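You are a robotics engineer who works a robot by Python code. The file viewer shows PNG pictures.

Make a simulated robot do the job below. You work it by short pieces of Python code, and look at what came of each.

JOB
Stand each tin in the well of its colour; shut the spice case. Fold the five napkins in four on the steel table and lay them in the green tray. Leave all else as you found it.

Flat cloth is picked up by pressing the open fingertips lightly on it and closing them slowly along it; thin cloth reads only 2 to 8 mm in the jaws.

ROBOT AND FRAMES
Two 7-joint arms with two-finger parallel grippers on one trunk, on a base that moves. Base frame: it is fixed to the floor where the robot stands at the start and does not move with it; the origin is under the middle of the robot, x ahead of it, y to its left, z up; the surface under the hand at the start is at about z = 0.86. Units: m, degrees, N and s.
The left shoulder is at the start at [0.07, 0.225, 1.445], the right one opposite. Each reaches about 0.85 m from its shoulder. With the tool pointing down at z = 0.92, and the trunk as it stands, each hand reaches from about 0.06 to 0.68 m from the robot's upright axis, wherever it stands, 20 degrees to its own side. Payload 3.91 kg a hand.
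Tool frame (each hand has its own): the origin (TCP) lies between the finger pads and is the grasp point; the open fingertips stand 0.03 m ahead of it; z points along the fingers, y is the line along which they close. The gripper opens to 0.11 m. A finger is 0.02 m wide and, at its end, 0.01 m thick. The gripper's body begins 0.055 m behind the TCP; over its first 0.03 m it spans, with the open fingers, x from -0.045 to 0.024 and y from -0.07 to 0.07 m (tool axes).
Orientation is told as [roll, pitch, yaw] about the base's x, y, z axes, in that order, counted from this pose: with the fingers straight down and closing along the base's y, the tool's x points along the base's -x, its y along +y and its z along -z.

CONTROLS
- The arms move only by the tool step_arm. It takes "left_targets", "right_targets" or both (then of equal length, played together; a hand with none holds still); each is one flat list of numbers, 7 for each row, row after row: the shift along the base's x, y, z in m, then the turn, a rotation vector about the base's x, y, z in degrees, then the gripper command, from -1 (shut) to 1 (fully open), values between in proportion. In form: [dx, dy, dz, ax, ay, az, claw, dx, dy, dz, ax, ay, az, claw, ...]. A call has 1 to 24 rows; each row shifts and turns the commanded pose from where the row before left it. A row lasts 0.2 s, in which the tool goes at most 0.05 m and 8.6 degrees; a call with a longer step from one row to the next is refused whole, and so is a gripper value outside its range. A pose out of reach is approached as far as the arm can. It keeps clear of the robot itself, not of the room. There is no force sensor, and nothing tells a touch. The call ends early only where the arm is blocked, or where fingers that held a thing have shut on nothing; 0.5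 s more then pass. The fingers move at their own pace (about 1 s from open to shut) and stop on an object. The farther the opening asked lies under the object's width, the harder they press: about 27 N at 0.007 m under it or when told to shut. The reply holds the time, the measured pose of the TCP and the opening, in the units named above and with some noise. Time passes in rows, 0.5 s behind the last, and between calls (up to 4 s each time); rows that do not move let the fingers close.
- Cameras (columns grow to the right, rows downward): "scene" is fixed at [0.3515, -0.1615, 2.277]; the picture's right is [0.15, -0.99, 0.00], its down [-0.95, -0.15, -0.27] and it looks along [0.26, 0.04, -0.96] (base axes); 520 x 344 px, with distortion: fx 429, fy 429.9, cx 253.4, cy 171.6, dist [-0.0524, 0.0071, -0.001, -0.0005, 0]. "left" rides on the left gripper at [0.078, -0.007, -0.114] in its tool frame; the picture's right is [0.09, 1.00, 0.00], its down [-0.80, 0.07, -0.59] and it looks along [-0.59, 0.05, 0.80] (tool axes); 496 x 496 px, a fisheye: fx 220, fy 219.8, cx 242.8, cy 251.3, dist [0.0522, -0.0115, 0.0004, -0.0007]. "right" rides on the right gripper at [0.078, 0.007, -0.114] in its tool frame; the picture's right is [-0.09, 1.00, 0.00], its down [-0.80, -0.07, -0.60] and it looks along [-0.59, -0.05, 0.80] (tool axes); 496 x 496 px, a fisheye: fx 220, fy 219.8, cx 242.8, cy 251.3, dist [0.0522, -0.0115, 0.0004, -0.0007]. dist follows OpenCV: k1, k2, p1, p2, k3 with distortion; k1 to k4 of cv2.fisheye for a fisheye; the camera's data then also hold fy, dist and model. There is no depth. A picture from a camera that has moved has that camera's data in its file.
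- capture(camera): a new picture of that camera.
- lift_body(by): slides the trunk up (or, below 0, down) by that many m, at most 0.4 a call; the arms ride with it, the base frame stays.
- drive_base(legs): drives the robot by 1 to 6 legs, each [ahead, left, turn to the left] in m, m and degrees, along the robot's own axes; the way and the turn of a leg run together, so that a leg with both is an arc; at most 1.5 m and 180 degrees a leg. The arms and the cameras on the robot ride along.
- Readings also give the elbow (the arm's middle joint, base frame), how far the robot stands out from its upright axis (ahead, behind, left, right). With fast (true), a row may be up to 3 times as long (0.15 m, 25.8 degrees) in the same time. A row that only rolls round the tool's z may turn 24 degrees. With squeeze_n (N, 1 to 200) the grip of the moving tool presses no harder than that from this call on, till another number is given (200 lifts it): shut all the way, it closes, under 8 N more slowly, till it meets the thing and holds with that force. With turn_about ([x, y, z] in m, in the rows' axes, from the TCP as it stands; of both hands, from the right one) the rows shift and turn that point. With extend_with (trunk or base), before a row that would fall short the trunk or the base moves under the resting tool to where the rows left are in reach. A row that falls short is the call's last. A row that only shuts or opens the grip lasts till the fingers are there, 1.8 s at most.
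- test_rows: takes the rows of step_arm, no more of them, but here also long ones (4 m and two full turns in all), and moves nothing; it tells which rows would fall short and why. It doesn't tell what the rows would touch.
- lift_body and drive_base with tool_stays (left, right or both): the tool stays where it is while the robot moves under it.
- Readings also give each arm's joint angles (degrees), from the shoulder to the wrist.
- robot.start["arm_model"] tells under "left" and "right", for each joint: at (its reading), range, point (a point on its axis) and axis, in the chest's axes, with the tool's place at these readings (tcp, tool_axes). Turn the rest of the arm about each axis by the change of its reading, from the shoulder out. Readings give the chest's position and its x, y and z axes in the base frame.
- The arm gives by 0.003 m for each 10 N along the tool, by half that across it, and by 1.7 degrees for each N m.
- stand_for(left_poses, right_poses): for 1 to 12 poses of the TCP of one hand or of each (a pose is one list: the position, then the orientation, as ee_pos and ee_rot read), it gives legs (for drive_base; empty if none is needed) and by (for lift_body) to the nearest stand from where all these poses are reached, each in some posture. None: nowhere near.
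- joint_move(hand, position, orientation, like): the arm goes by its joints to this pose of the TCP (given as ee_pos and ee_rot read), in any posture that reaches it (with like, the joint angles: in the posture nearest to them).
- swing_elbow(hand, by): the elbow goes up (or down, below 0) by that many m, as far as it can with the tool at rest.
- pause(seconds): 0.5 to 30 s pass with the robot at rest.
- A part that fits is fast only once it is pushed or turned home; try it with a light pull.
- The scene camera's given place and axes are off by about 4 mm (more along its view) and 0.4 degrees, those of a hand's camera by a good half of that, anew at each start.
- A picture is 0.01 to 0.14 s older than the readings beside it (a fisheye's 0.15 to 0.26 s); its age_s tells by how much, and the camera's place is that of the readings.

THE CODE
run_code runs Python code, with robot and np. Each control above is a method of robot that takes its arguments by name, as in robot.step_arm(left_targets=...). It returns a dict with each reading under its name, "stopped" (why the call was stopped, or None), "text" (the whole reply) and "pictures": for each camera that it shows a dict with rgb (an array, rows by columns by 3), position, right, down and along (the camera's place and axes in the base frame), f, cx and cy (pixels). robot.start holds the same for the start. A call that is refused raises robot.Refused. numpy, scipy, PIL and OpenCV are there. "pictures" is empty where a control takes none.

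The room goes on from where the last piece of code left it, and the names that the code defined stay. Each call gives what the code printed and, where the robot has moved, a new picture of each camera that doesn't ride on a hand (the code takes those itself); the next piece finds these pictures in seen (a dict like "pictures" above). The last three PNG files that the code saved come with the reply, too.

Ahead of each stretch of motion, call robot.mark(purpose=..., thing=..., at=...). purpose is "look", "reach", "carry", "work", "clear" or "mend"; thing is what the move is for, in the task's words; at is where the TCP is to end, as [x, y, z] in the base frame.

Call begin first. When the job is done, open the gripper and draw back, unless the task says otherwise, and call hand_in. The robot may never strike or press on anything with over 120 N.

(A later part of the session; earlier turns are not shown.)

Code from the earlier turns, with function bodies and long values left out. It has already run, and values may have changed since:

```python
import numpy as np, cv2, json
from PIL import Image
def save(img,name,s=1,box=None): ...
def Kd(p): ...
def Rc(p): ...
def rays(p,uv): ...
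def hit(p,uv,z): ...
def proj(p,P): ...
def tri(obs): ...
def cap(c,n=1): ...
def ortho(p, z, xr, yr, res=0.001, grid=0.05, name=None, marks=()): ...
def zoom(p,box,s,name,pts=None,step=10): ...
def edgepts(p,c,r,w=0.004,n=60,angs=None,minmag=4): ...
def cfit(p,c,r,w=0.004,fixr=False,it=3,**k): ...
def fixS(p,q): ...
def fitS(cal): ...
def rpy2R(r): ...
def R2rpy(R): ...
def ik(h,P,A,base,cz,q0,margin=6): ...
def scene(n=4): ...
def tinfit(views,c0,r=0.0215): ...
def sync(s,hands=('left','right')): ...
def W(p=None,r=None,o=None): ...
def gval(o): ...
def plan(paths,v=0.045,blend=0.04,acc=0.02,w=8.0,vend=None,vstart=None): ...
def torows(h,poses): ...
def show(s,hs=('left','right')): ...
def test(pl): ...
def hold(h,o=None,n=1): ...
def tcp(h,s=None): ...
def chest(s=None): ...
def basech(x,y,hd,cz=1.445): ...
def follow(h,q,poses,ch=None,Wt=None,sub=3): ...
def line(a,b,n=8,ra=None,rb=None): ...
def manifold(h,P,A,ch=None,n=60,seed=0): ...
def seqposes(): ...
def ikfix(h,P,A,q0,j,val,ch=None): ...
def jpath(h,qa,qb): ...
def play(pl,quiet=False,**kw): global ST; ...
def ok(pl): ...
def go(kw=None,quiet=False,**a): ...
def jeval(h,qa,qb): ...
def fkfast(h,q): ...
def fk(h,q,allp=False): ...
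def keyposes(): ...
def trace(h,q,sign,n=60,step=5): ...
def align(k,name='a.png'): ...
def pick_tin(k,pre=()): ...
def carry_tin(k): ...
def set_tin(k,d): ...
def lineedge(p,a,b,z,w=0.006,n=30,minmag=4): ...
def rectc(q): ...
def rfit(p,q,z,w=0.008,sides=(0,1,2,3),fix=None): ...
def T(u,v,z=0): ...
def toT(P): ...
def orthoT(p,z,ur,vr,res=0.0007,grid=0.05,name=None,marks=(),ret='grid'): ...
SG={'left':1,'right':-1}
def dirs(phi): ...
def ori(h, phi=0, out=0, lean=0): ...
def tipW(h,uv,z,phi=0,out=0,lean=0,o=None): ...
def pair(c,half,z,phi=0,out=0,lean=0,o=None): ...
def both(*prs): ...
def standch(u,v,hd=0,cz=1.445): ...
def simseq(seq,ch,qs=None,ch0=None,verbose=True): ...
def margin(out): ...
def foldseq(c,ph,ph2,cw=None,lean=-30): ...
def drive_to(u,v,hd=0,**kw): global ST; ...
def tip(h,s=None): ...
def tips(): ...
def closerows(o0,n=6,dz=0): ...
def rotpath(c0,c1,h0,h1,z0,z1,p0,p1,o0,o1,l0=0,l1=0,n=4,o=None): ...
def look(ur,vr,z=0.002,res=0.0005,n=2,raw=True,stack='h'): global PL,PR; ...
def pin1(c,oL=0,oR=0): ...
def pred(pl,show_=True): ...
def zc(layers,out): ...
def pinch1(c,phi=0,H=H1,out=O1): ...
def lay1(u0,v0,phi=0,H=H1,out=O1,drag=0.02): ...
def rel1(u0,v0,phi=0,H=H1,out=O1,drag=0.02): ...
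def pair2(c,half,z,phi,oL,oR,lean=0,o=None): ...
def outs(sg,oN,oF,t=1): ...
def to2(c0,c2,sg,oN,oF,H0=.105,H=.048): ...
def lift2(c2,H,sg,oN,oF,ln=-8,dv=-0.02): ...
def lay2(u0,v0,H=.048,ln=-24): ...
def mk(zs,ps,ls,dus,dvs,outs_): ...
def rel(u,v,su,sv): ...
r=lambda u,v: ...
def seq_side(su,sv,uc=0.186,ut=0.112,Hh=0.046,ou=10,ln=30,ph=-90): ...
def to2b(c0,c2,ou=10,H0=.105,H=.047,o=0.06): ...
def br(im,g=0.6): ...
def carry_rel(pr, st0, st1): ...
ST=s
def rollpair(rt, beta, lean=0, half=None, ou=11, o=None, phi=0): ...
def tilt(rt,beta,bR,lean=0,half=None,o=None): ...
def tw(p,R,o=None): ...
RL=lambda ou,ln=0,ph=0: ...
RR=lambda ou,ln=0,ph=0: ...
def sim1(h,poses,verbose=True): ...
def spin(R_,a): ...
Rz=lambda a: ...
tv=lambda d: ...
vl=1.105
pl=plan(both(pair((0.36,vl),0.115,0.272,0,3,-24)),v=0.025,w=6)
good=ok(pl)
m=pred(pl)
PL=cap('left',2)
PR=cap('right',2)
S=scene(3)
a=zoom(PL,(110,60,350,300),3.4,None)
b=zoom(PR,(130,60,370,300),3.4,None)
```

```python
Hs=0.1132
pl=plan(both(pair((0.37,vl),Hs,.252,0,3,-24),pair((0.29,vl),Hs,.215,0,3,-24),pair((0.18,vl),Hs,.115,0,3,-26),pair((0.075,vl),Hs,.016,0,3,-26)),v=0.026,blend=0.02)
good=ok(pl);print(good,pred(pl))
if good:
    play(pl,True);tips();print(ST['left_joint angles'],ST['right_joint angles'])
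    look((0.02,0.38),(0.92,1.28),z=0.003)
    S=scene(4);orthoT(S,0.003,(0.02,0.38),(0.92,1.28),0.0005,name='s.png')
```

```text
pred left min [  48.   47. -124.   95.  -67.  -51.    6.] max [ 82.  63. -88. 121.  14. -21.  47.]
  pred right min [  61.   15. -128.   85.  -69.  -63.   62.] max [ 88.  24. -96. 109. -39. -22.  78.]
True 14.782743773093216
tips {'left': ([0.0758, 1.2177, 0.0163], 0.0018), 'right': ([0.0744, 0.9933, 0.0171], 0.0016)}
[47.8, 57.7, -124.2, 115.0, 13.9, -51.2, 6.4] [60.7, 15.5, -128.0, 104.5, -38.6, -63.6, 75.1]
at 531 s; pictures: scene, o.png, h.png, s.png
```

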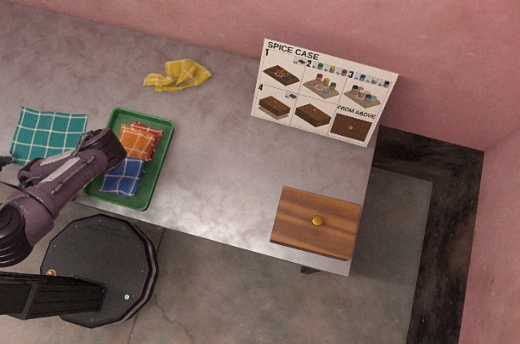

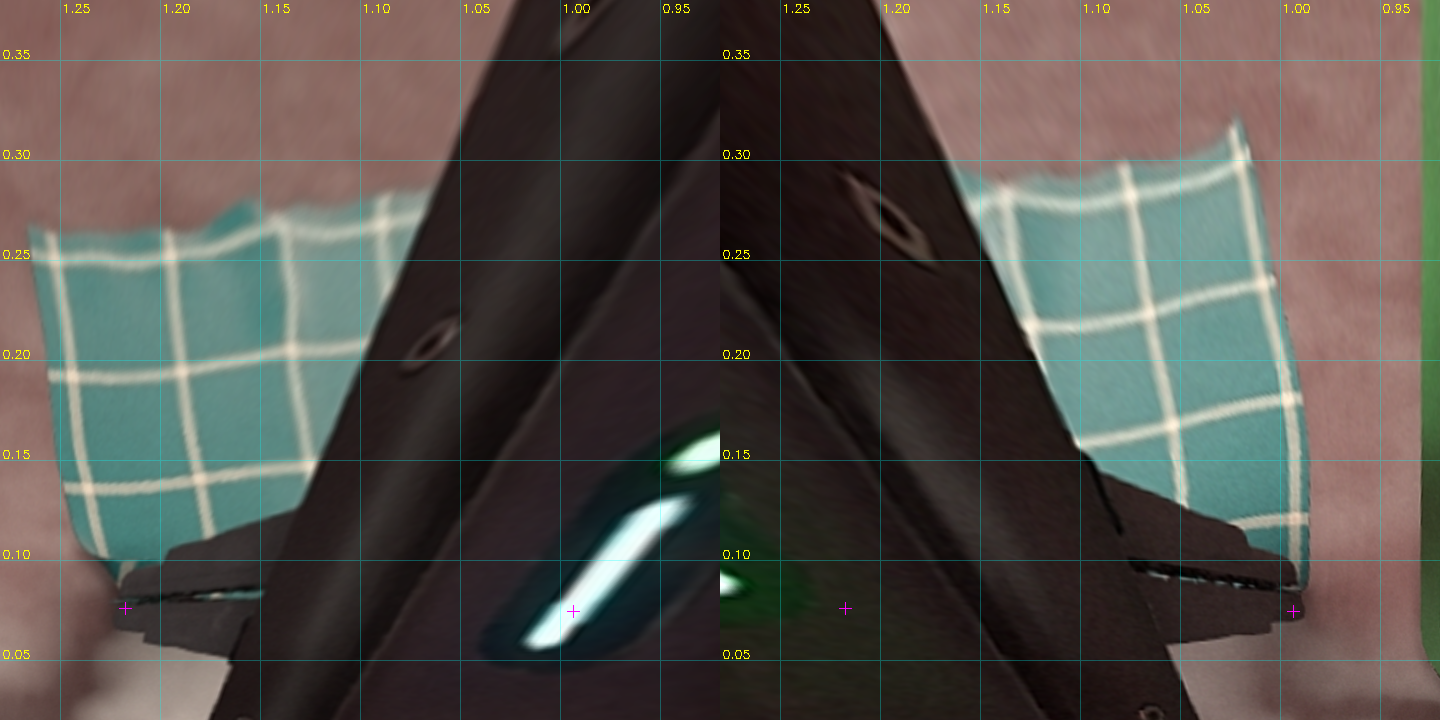

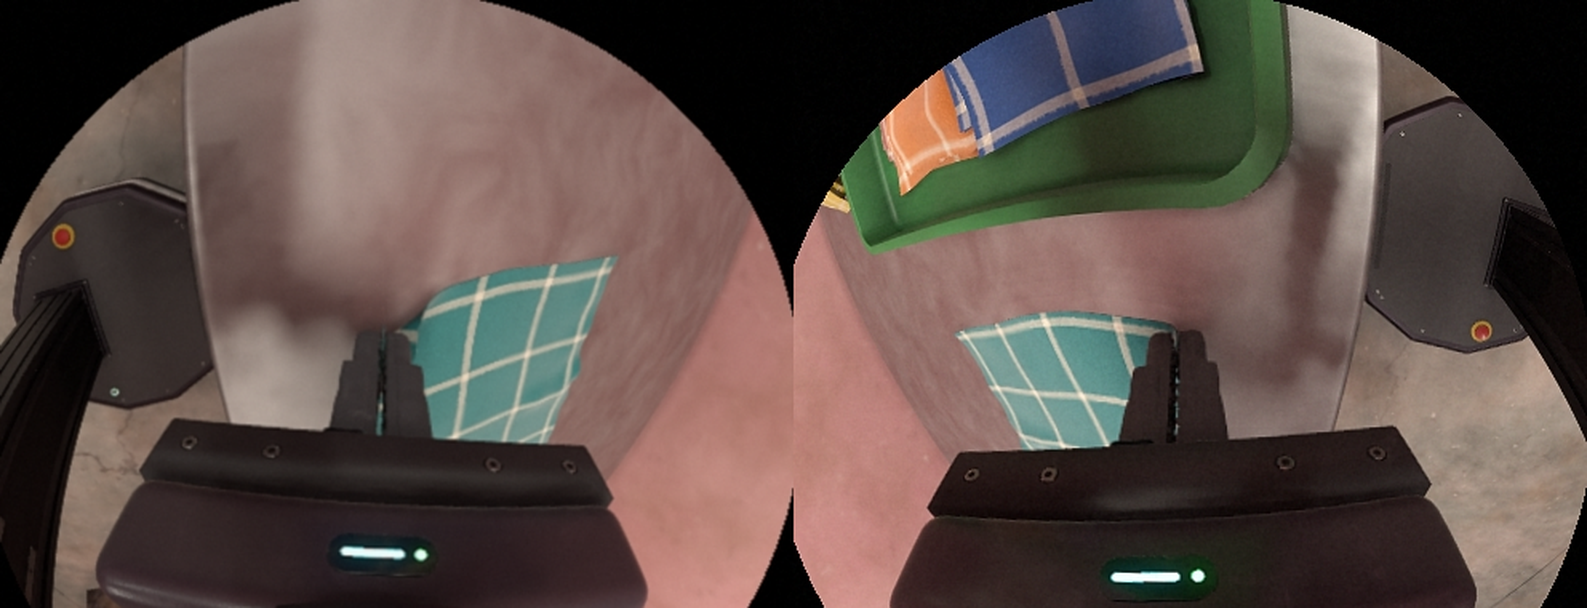

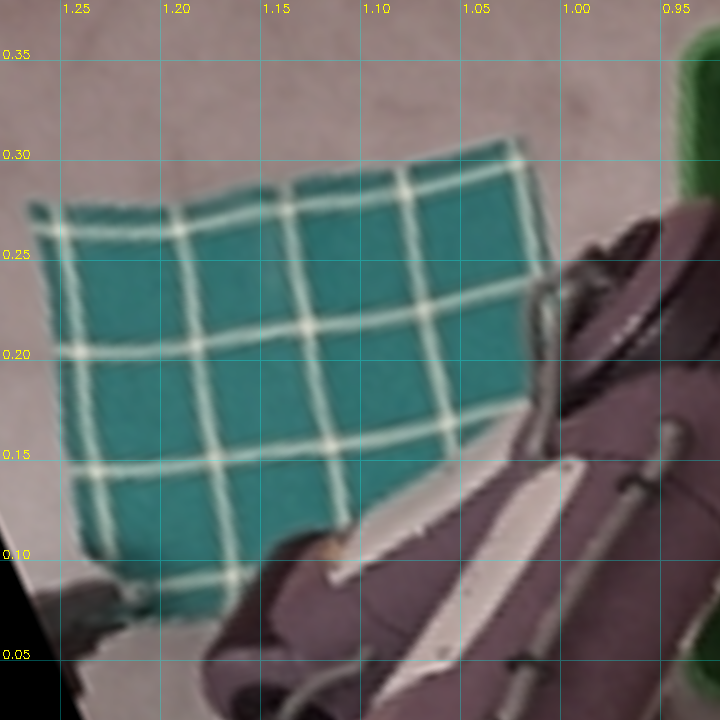

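```python
import inspect
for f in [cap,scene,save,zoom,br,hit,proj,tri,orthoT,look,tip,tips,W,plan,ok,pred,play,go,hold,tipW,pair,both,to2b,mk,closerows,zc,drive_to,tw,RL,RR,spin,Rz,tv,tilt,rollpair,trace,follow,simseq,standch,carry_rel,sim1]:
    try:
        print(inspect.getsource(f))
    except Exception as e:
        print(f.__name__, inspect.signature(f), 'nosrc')
print(tips())
```

```text
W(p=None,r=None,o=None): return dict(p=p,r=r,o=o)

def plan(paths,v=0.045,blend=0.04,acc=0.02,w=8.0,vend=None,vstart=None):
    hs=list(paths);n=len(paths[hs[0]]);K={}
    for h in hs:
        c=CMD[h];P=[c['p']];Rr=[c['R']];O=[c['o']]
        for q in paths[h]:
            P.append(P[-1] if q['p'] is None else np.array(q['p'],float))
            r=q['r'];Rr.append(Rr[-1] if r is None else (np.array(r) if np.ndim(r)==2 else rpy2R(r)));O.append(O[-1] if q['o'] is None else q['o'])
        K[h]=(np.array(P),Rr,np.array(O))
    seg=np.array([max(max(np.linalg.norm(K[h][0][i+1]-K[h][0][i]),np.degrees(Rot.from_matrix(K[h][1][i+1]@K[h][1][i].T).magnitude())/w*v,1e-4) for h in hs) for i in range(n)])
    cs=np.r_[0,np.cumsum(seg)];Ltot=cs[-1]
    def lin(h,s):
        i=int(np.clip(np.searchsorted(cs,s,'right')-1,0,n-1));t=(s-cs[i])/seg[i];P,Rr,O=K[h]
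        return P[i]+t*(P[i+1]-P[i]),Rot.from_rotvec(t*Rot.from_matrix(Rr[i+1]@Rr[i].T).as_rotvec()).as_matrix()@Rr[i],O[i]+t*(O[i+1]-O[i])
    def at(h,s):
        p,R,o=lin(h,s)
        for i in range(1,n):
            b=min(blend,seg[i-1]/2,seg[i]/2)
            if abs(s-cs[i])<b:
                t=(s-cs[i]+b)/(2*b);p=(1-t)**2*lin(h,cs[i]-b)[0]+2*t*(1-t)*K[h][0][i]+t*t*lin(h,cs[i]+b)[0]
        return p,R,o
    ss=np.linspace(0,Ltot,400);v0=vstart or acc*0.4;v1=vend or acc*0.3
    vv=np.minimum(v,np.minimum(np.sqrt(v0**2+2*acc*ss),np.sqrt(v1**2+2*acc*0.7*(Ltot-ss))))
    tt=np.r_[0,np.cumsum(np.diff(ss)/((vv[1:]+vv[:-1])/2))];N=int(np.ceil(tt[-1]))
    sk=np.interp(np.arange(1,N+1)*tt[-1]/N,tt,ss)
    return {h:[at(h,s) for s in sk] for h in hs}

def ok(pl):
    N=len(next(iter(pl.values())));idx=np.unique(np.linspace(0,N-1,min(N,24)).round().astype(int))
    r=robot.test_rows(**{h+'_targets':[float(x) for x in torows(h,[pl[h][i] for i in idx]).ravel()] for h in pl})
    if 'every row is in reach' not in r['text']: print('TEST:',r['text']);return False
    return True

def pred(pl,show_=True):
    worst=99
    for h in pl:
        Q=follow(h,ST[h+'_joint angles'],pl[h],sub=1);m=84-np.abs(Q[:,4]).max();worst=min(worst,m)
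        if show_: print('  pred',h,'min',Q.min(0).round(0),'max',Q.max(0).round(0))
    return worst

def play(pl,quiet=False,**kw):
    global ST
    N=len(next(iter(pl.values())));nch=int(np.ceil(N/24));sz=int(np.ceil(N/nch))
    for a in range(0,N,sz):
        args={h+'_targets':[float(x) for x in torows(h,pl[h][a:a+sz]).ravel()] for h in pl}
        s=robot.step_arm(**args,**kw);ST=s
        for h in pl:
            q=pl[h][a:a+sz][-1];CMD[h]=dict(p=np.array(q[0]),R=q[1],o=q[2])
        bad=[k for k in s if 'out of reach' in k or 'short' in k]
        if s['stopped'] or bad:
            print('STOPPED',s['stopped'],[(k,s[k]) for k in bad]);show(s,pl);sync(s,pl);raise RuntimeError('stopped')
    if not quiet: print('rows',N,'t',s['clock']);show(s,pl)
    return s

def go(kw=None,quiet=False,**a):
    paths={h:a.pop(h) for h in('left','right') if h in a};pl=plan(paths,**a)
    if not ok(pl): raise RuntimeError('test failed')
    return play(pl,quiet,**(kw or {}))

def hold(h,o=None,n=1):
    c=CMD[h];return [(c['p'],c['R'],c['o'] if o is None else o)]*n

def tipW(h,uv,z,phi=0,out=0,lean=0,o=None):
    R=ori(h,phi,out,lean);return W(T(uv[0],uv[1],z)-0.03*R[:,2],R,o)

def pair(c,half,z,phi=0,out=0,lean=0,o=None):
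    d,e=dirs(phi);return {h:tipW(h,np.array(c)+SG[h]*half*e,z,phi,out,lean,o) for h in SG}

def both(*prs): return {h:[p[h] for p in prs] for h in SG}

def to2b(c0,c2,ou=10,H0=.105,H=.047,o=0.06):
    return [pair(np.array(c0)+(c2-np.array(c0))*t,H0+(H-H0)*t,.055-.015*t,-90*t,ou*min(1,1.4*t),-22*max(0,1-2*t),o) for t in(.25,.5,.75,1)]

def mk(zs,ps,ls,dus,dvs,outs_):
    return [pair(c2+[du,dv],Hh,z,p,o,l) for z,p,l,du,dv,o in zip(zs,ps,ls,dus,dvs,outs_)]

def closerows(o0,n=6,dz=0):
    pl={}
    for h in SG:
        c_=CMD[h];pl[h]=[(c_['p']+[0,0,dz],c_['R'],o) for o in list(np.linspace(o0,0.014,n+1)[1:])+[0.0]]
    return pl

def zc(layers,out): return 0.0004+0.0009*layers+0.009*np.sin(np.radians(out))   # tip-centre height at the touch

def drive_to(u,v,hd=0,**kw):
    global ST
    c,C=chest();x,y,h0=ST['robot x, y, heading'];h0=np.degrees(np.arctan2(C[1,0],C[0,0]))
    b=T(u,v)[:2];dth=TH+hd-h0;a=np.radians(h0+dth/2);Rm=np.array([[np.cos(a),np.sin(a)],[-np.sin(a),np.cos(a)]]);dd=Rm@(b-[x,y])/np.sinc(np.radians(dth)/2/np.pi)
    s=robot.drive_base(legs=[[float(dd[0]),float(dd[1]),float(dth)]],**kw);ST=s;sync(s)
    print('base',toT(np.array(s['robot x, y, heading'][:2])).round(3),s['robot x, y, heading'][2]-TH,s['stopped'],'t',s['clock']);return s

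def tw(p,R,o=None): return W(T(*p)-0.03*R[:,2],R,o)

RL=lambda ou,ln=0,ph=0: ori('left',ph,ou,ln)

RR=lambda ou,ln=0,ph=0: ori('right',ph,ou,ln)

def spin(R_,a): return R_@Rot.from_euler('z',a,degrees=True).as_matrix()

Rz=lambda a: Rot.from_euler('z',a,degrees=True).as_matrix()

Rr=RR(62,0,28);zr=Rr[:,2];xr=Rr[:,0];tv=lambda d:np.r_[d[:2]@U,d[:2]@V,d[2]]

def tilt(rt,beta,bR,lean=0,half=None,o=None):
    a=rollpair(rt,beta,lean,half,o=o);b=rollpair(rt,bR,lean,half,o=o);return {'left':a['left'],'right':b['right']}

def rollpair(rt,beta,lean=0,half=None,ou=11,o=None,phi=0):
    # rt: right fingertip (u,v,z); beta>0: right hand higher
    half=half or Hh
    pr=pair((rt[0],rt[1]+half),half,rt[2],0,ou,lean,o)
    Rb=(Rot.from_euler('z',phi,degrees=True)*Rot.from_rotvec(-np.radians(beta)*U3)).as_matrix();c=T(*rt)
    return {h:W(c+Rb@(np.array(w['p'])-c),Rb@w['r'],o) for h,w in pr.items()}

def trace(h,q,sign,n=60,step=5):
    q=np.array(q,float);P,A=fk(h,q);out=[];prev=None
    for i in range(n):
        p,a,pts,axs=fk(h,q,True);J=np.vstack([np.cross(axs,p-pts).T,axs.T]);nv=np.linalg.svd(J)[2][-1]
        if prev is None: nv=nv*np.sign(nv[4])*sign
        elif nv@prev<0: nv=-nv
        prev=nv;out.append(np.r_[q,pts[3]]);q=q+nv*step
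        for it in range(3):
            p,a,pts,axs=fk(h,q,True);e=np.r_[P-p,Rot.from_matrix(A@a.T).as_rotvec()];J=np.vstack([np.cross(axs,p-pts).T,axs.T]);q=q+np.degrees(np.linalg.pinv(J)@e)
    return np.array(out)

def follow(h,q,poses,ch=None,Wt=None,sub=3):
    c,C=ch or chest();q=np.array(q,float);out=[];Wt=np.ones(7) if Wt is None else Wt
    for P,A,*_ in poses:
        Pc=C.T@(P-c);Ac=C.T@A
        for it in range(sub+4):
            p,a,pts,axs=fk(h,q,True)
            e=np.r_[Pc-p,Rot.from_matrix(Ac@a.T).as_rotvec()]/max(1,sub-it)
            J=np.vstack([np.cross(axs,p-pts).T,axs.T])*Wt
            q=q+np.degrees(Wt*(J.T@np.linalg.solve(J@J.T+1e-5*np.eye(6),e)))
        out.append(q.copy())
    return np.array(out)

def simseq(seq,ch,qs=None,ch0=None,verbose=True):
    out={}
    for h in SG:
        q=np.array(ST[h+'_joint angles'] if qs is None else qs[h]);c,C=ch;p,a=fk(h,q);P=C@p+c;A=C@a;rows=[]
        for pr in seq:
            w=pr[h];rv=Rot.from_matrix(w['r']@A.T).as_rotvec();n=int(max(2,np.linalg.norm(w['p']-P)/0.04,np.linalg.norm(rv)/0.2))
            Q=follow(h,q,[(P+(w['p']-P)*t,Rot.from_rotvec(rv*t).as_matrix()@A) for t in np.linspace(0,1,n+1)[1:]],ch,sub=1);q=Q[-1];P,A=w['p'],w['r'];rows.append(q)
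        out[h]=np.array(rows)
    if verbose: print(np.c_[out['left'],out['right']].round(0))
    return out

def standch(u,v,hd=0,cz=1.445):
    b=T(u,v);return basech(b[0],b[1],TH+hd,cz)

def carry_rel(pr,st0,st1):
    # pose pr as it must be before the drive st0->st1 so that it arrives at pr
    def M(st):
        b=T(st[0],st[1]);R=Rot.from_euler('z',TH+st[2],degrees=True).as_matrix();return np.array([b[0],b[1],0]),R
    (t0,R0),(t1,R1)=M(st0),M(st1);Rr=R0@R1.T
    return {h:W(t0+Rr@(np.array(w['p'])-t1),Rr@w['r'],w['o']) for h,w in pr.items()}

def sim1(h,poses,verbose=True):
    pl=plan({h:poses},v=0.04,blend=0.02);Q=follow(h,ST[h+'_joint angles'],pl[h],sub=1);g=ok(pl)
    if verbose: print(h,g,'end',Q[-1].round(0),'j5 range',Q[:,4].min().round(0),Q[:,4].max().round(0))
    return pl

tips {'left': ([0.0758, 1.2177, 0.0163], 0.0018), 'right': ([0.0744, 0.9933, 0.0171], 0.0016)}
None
at 531 s; pictures: none, as the robot has not moved
```

```python
S=scene(4)
orthoT(S,0.002,(0.0,0.68),(0.55,1.4),0.001,name='s.png',marks=[tip(h) for h in SG])
look((0.0,0.40),(0.90,1.33),res=0.0007)
```

```text
at 531 s; pictures: s.png, o.png, h.png
```

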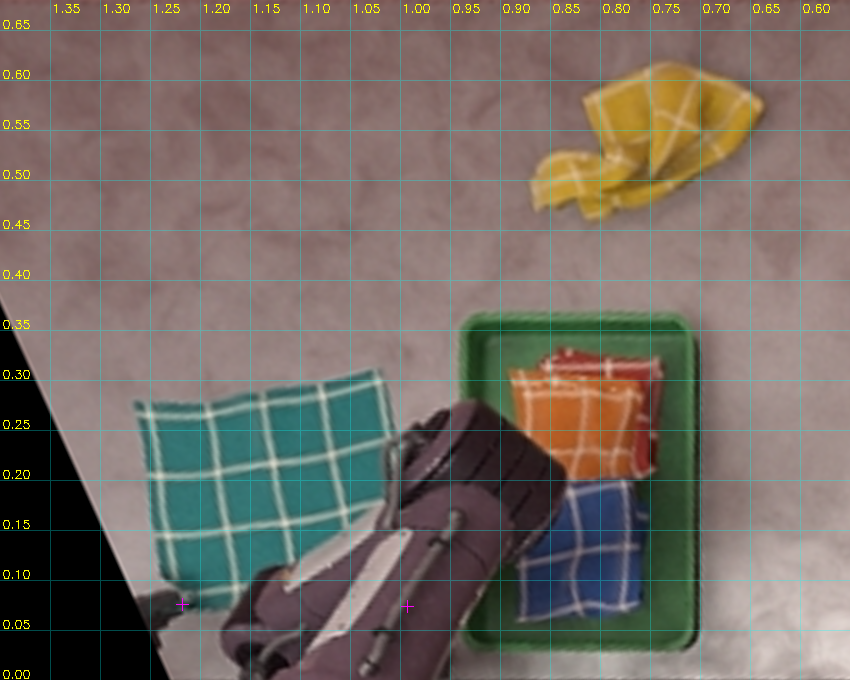

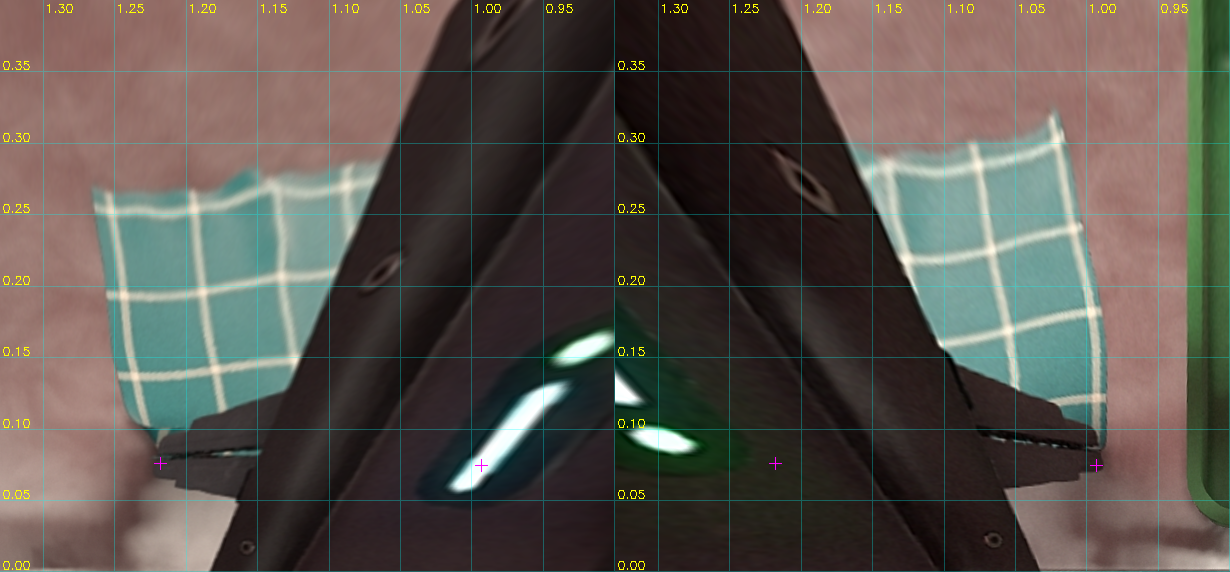

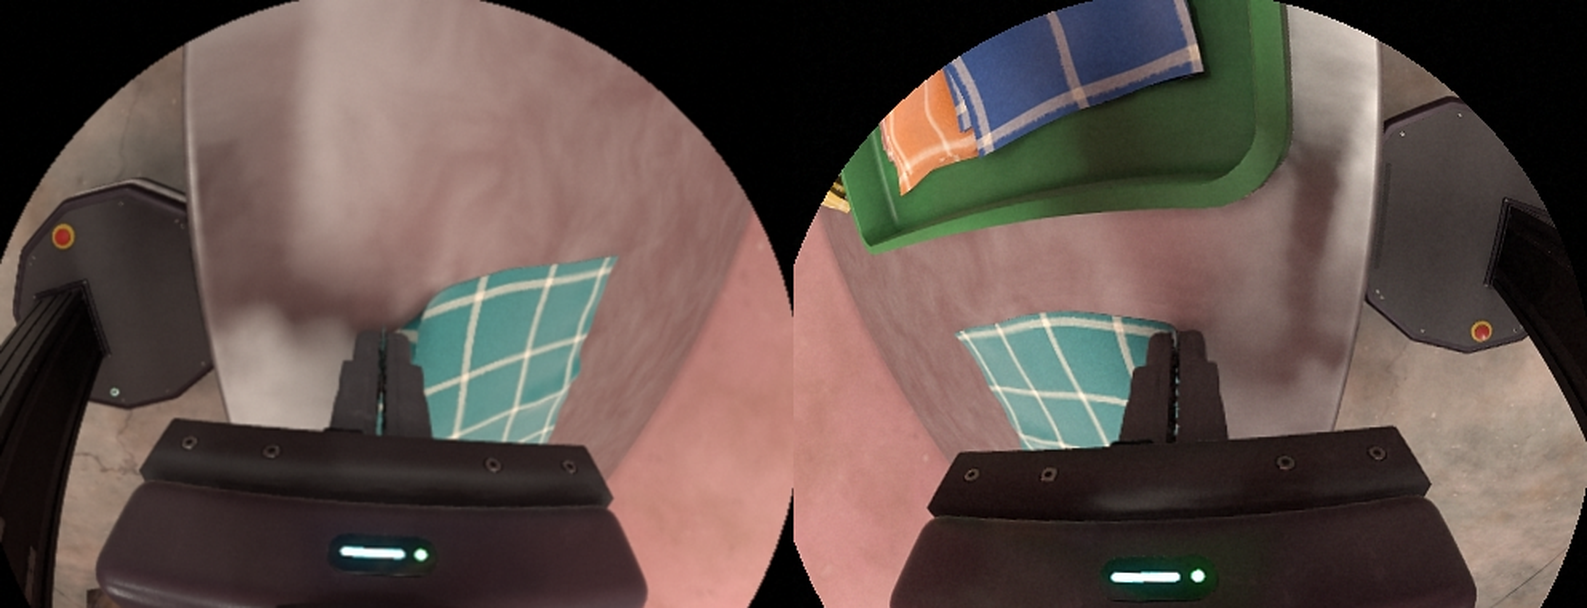

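```python
vl=1.105
robot.mark(purpose='clear',thing='teal napkin',at=[float(x) for x in T(0.10,vl,0.09)])
play({h:hold(h,0.024,1) for h in SG},True)
go(**both(pair((0.036,vl+0.003),0.118,0.018,0,3,-28),pair((0.036,vl+0.005),0.118,0.06,2,2,-20,0.04),pair((0.13,1.118),0.112,0.07,8,0,-4,0.05)),v=0.03,blend=0.02)
S=scene(4)
orthoT(S,0.002,(-0.03,0.40),(0.85,1.35),0.0007,name='s.png',marks=[tip(h) for h in SG])
look((-0.03,0.36),(0.90,1.33),res=0.0007)
```

```text
rows 8 t 534.3
  left pos [0.6824, 0.7311, 0.9594] rot [4.0, -0.3, -88.0] open 0.05 err mm [ 1.   0.8 -0.5] q [50.4, 55.3, -89.6, 112.1, -63.1, -35.5, 56.1]
  right pos [0.6886, 0.5076, 0.96] rot [-4.0, -0.1, 91.6] open 0.0486 err mm [0.2 1.2 0.1] q [59.9, 18.4, -97.1, 93.1, -71.9, -33.1, 63.7]
at 534 s; pictures: scene, s.png, o.png, h.png
```

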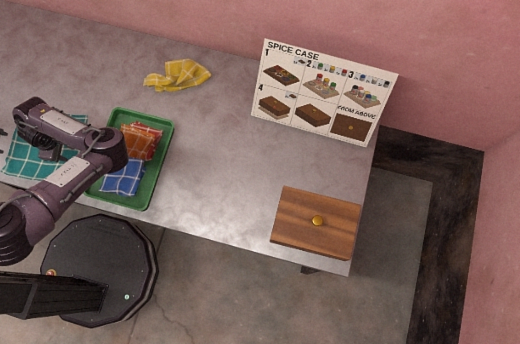

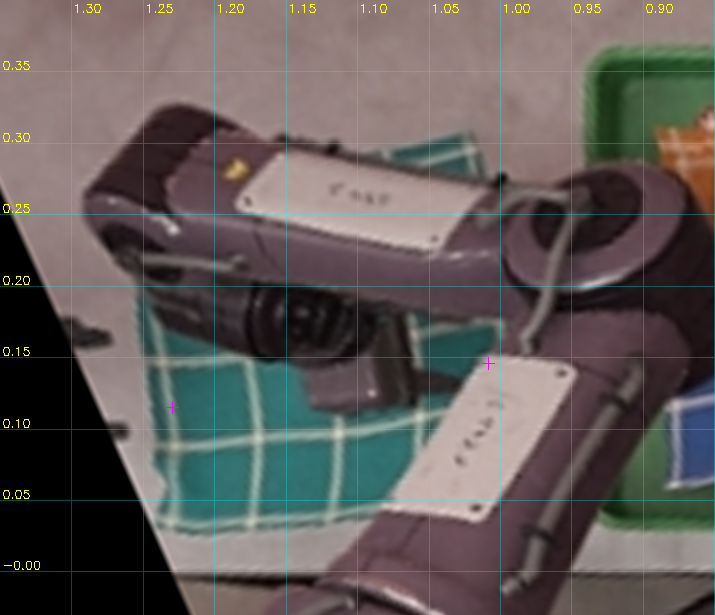

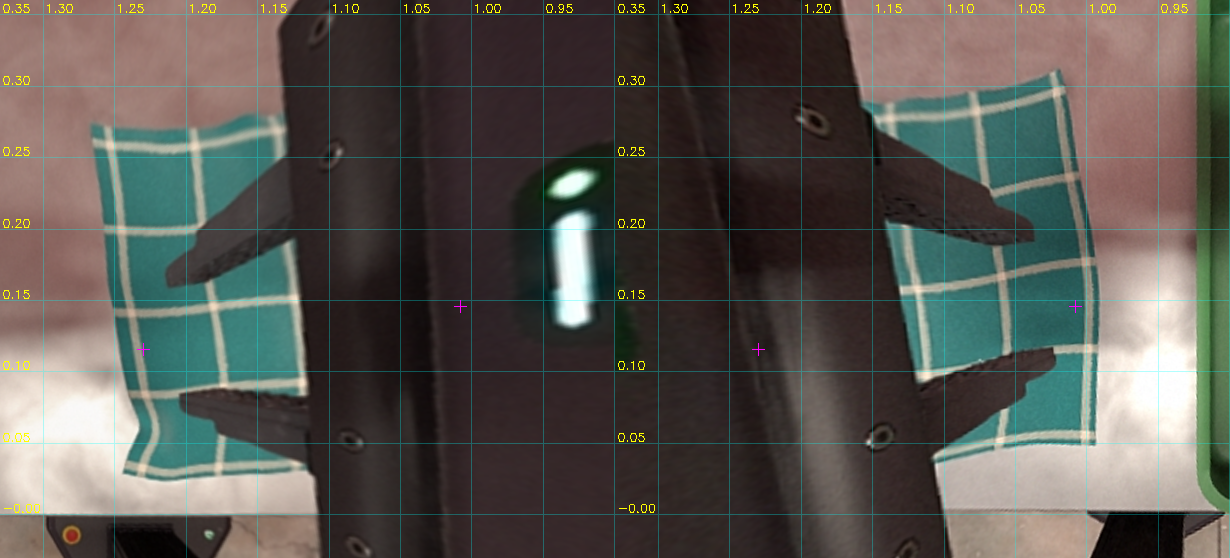

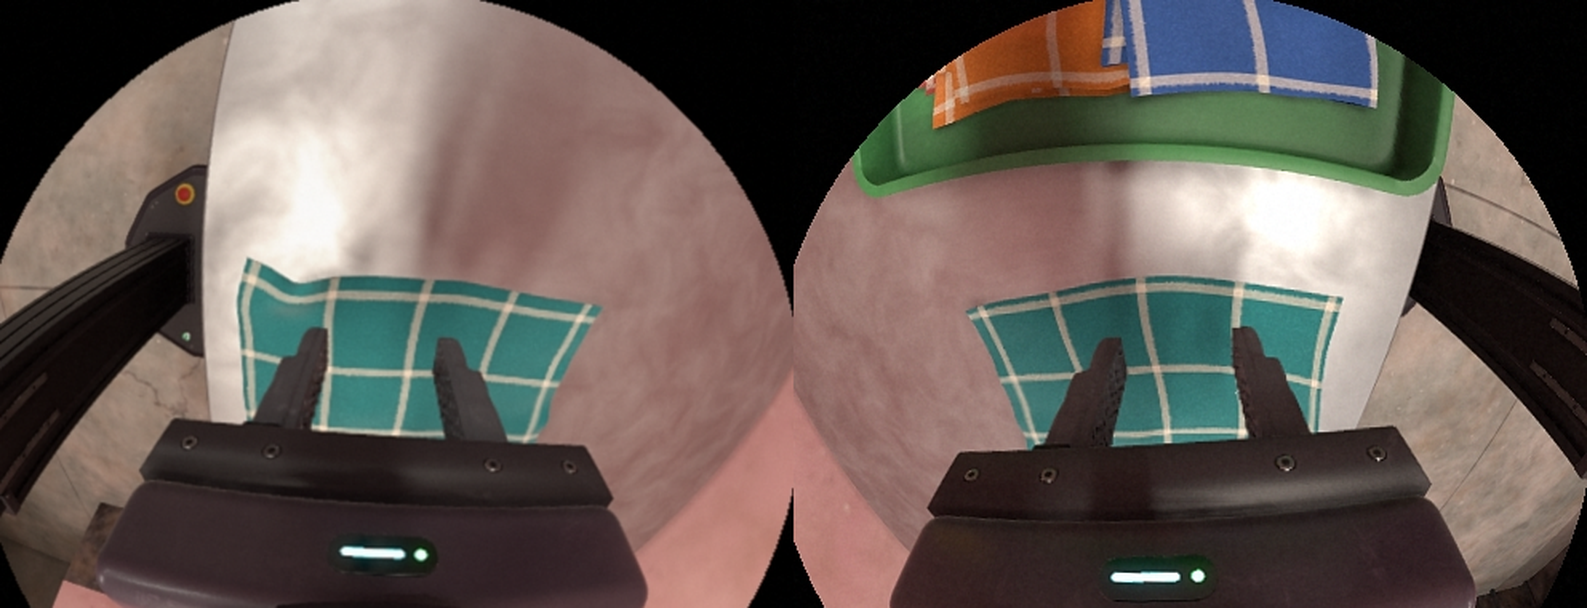

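```python
c1=np.array([0.158,1.122]);ph=7.7
robot.mark(purpose='reach',thing='teal napkin (middle line, first fold)',at=[float(x) for x in T(c1[0],c1[1],0.03)])
pl=plan(both(pair(c1,0.112,0.03,ph,0,0,0.05),pair(c1,0.112,0.008,ph,0,0,0.05)),v=0.025,blend=0.015)
print(ok(pl),pred(pl))
seq=[pair(c1,0.112,0.008,ph,0,0),pair(c1+[0.01,0],0.113,0.07,ph,0,-1),pair((0.22,1.10),0.113,0.13,2,0,-4),pair((0.297,1.09),0.113,0.114,0,0,-5),pair((0.235,1.09),0.113,0.093,0,0,-14),pair((0.18,1.09),0.113,0.055,0,0,-26),pair((0.132,1.09),0.113,0.015,0,0,-34)]
simseq(seq,chest());
```

```text
pred left min [ 49.  47. -91.  93. -63. -33.  46.] max [ 51.  53. -90. 107. -58. -29.  54.]
  pred right min [ 57.  12. -99.  72. -70. -31.  50.] max [ 60.  17. -97.  87. -64. -26.  59.]
True 13.814732216730633
[[  49.   47.  -91.   93.  -58.  -29.   46.   57.   12.  -99.   72.  -64.  -26.   50.]
 [  54.   51.  -87.  102.  -67.  -28.   53.   62.   15.  -95.   82.  -73.  -26.   57.]
 [  62.   46.  -84.   99.  -76.  -24.   51.   67.   19.  -90.   87.  -79.  -24.   63.]
 [  65.   35.  -85.   78.  -72.  -21.   39.   69.   15.  -91.   68.  -73.  -21.   51.]
 [  58.   46.  -88.  100.  -60.  -35.   43.   64.   23.  -95.   90.  -67.  -37.   61.]
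 [  49.   54. -100.  110.  -25.  -52.   26.   58.   25. -107.  100.  -49.  -57.   60.]
 [  47.   50. -123.  108.   21.  -56.    3.   58.   20. -125.  100.  -25.  -68.   57.]]
at 534 s; pictures: scene
```

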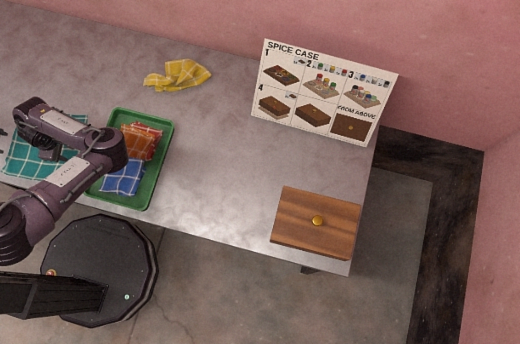

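```python
play(pl)
print(tips())
look((0.06,0.26),(0.96,1.29),res=0.0005)
```

```text
rows 4 t 536.1
  left pos [0.7131, 0.7319, 0.8974] rot [0.0, 0.0, -88.5] open 0.05 err mm [ 0.8  0.6 -0.6] q [48.1, 47.2, -90.5, 94.0, -57.8, -29.3, 45.7]
  right pos [0.7188, 0.5083, 0.8983] rot [-0.2, 0.2, 91.6] open 0.0486 err mm [0.6 0.9 0.3] q [57.4, 11.8, -100.2, 73.7, -63.8, -26.1, 51.1]
tips {'left': ([0.1437, 1.2336, 0.0074], 0.05), 'right': ([0.1736, 1.0119, 0.0083], 0.0486)}
None
at 536 s; pictures: scene, o.png, h.png
```

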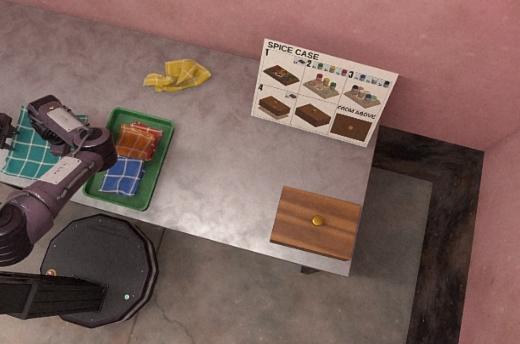

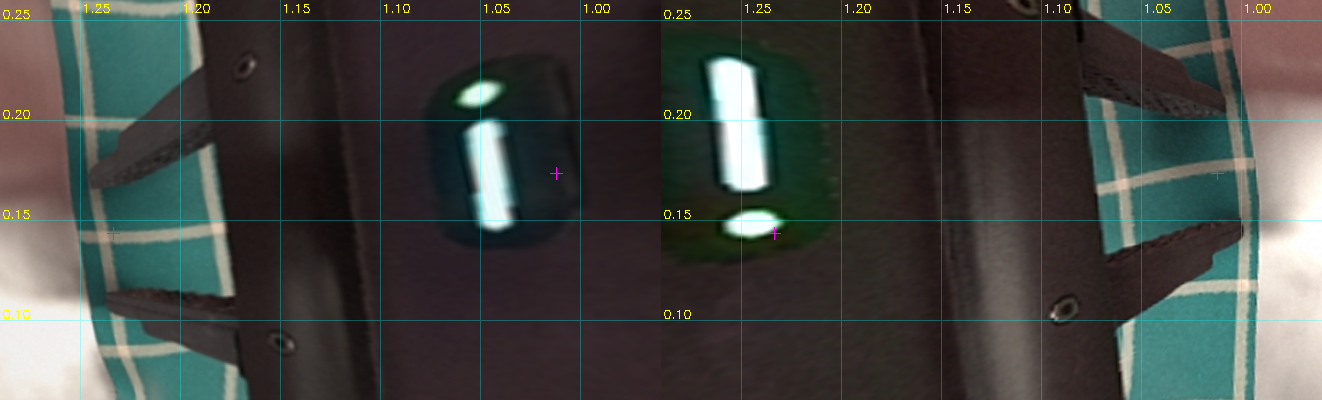

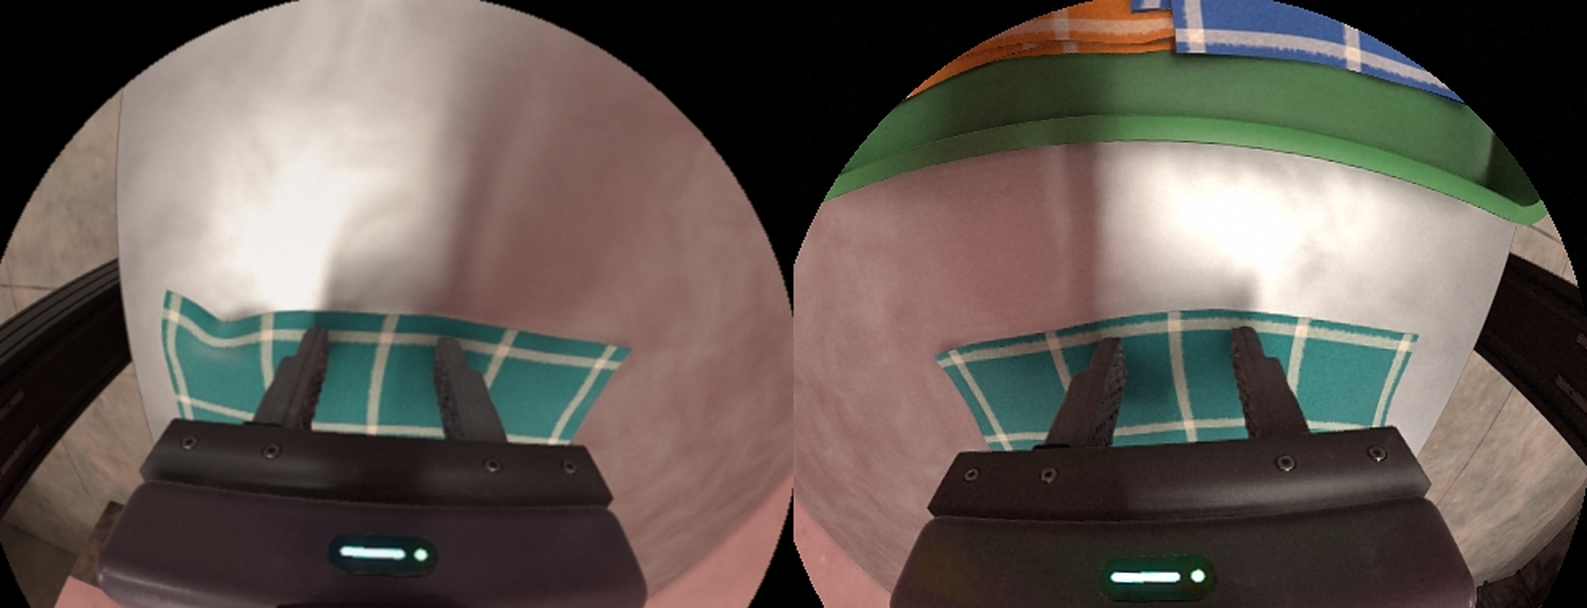

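```python
go(**both(pair(c1,0.112,-0.0014,ph,0,0,0.05)),v=0.008,quiet=True)
play(closerows(0.05,6),True,squeeze_n=25)
print(tips())
look((0.02,0.30),(0.96,1.29),res=0.0006)
```

```text
tips {'left': ([0.1452, 1.232, 0.0013], 0.004), 'right': ([0.1743, 1.0119, 0.0014], 0.0049)}
None
at 545 s; pictures: scene, o.png, h.png
```

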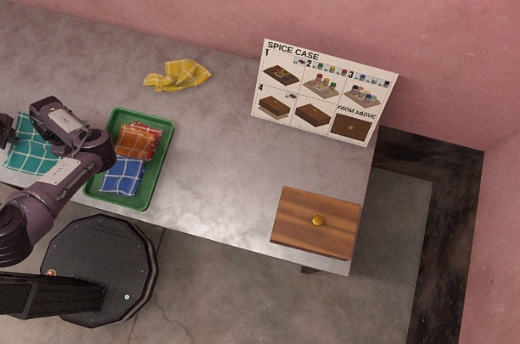

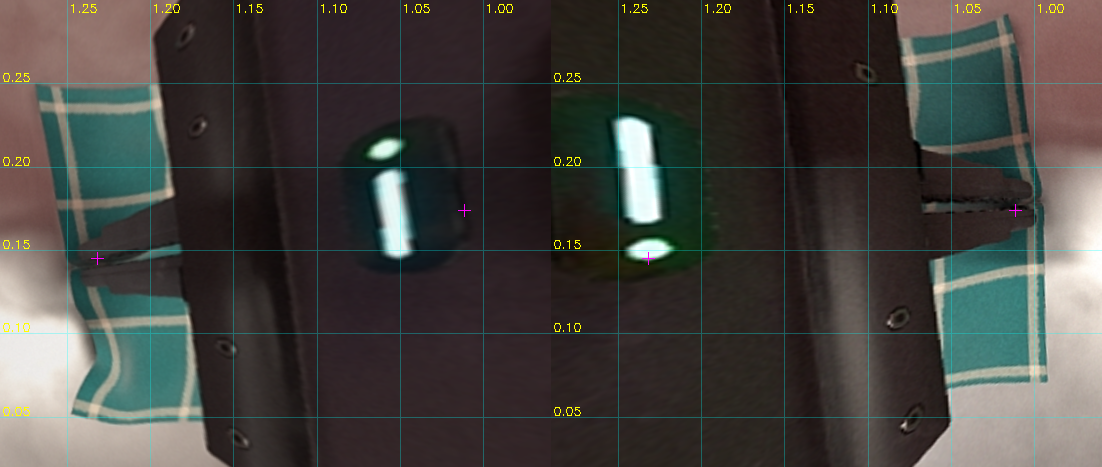

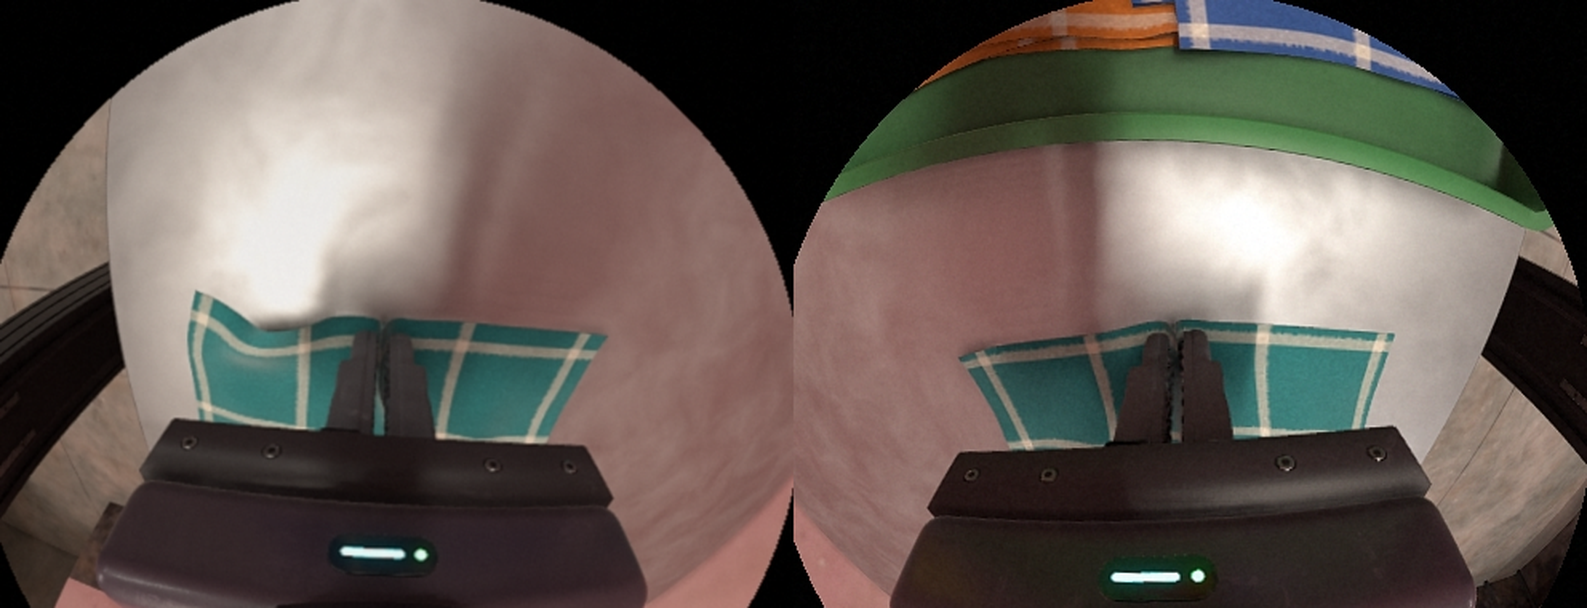

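```python
vl=1.09
robot.mark(purpose='work',thing='teal napkin (first fold)',at=[float(x) for x in T(0.132,vl,0.04)])
pl=plan(both(pair(c1,0.112,0.02,ph,0,0),pair(c1+[0.005,-0.002],0.113,0.075,ph-1,0,-3),pair((0.20,1.11),0.113,0.125,4,0,-6),pair((0.28,vl),0.113,0.132,0,0,-6)),v=0.025,vstart=0.002,acc=0.008,blend=0.03)
print(ok(pl),pred(pl))
```

```text
pred left min [ 48.  38. -90.  86. -74. -30.  42.] max [ 65.  51. -83. 105. -57. -23.  53.]
  pred right min [  57.   11. -100.   71.  -76.  -28.   50.] max [ 70.  19. -91.  89. -63. -22.  63.]
True 7.558237869752006
at 545 s; pictures: scene
```

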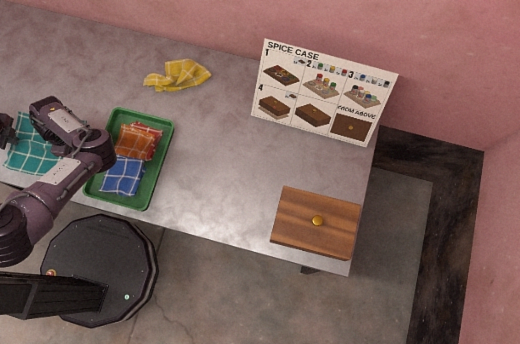

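```python
play(pl)
print(tips())
PL=cap('left',2);PR=cap('right',2);save(br(np.hstack([PL['rgb'][:400],PR['rgb'][:400]]),0.8),'h.png',1.6)
S=scene(4);zoom(S,(0,70,130,200),6,'s.png');
```

```text
rows 13 t 547.6
  left pos [0.8429, 0.6868, 1.0215] rot [6.0, -0.1, -96.0] open 0.002 err mm [ 0.7 -0.3 -0.3] q [64.8, 39.1, -83.5, 87.8, -74.4, -23.3, 43.9]
  right pos [0.8187, 0.463, 1.0226] rot [-6.0, 0.0, 84.1] open 0.0022 err mm [0.9 0.6 0.8] q [74.8, 17.7, -97.9, 79.4, -71.8, -17.3, 60.3]
tips {'left': ([0.2808, 1.2028, 0.1317], 0.002), 'right': ([0.2809, 0.9777, 0.1328], 0.0022)}
None
at 548 s; pictures: scene, h.png, s.png
```

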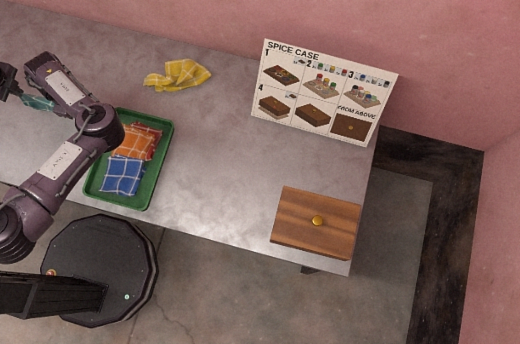

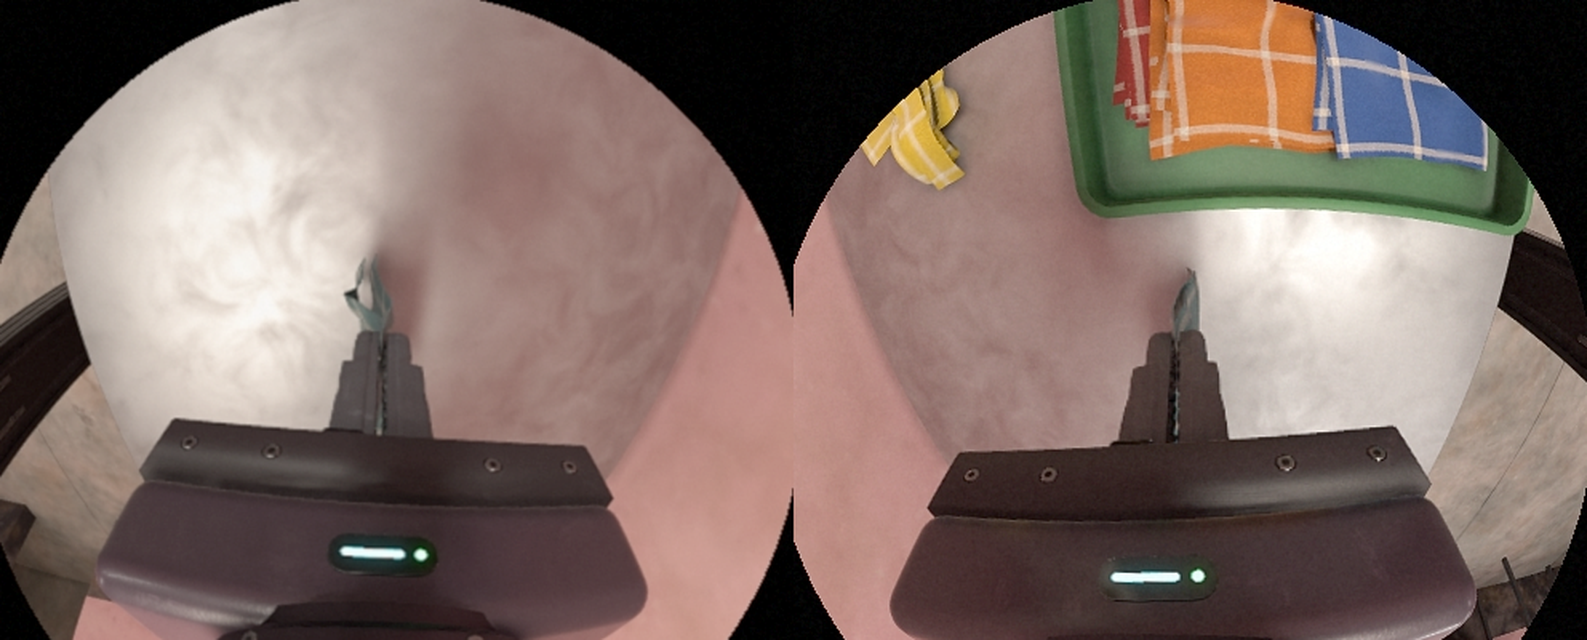

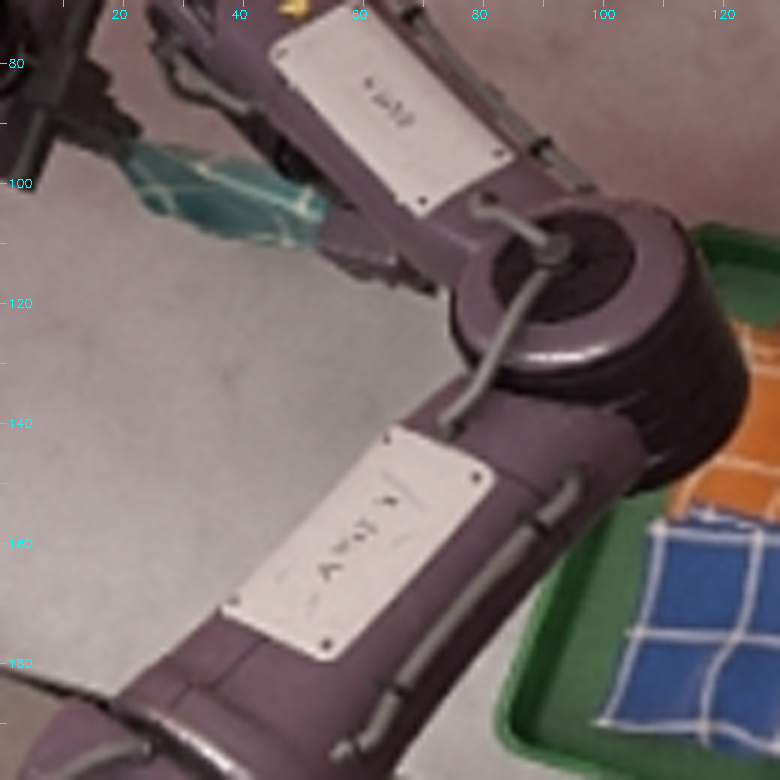

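```python
pl=plan(both(pair((0.297,vl),0.113,0.114,0,0,-5),pair((0.235,vl),0.113,0.093,0,0,-14),pair((0.18,vl),0.113,0.055,0,0,-26),pair((0.132,vl),0.113,0.015,0,0,-34)),v=0.022,blend=0.015)
g=ok(pl);m=pred(pl);print(g,m)
if g and m>3:
    play(pl)
    print(tips())
    look((0.05,0.33),(0.93,1.26),res=0.0006)
```

```text
pred left min [  48.   36. -123.   82.  -73.  -56.    3.] max [ 65.  54. -84. 111.  22. -22.  43.]
  pred right min [  61.   15. -128.   73.  -70.  -67.   57.] max [ 74.  23. -99. 100. -31. -16.  68.]
True 10.993250901792322
rows 12 t 550.6
  left pos [0.6818, 0.7044, 0.8997] rot [33.9, -0.3, -96.4] open 0.002 err mm [ 0.3 -0.1 -0.2] q [48.3, 49.8, -124.1, 108.2, 22.3, -55.5, 2.7]
  right pos [0.6579, 0.4804, 0.9005] rot [-33.9, 0.0, 83.8] open 0.002 err mm [0.8 0.6 0.6] q [61.0, 16.7, -128.3, 99.6, -30.8, -67.3, 66.3]
tips {'left': ([0.1323, 1.2027, 0.0148], 0.002), 'right': ([0.1327, 0.9776, 0.0156], 0.002)}
None
at 551 s; pictures: scene, o.png, h.png
```

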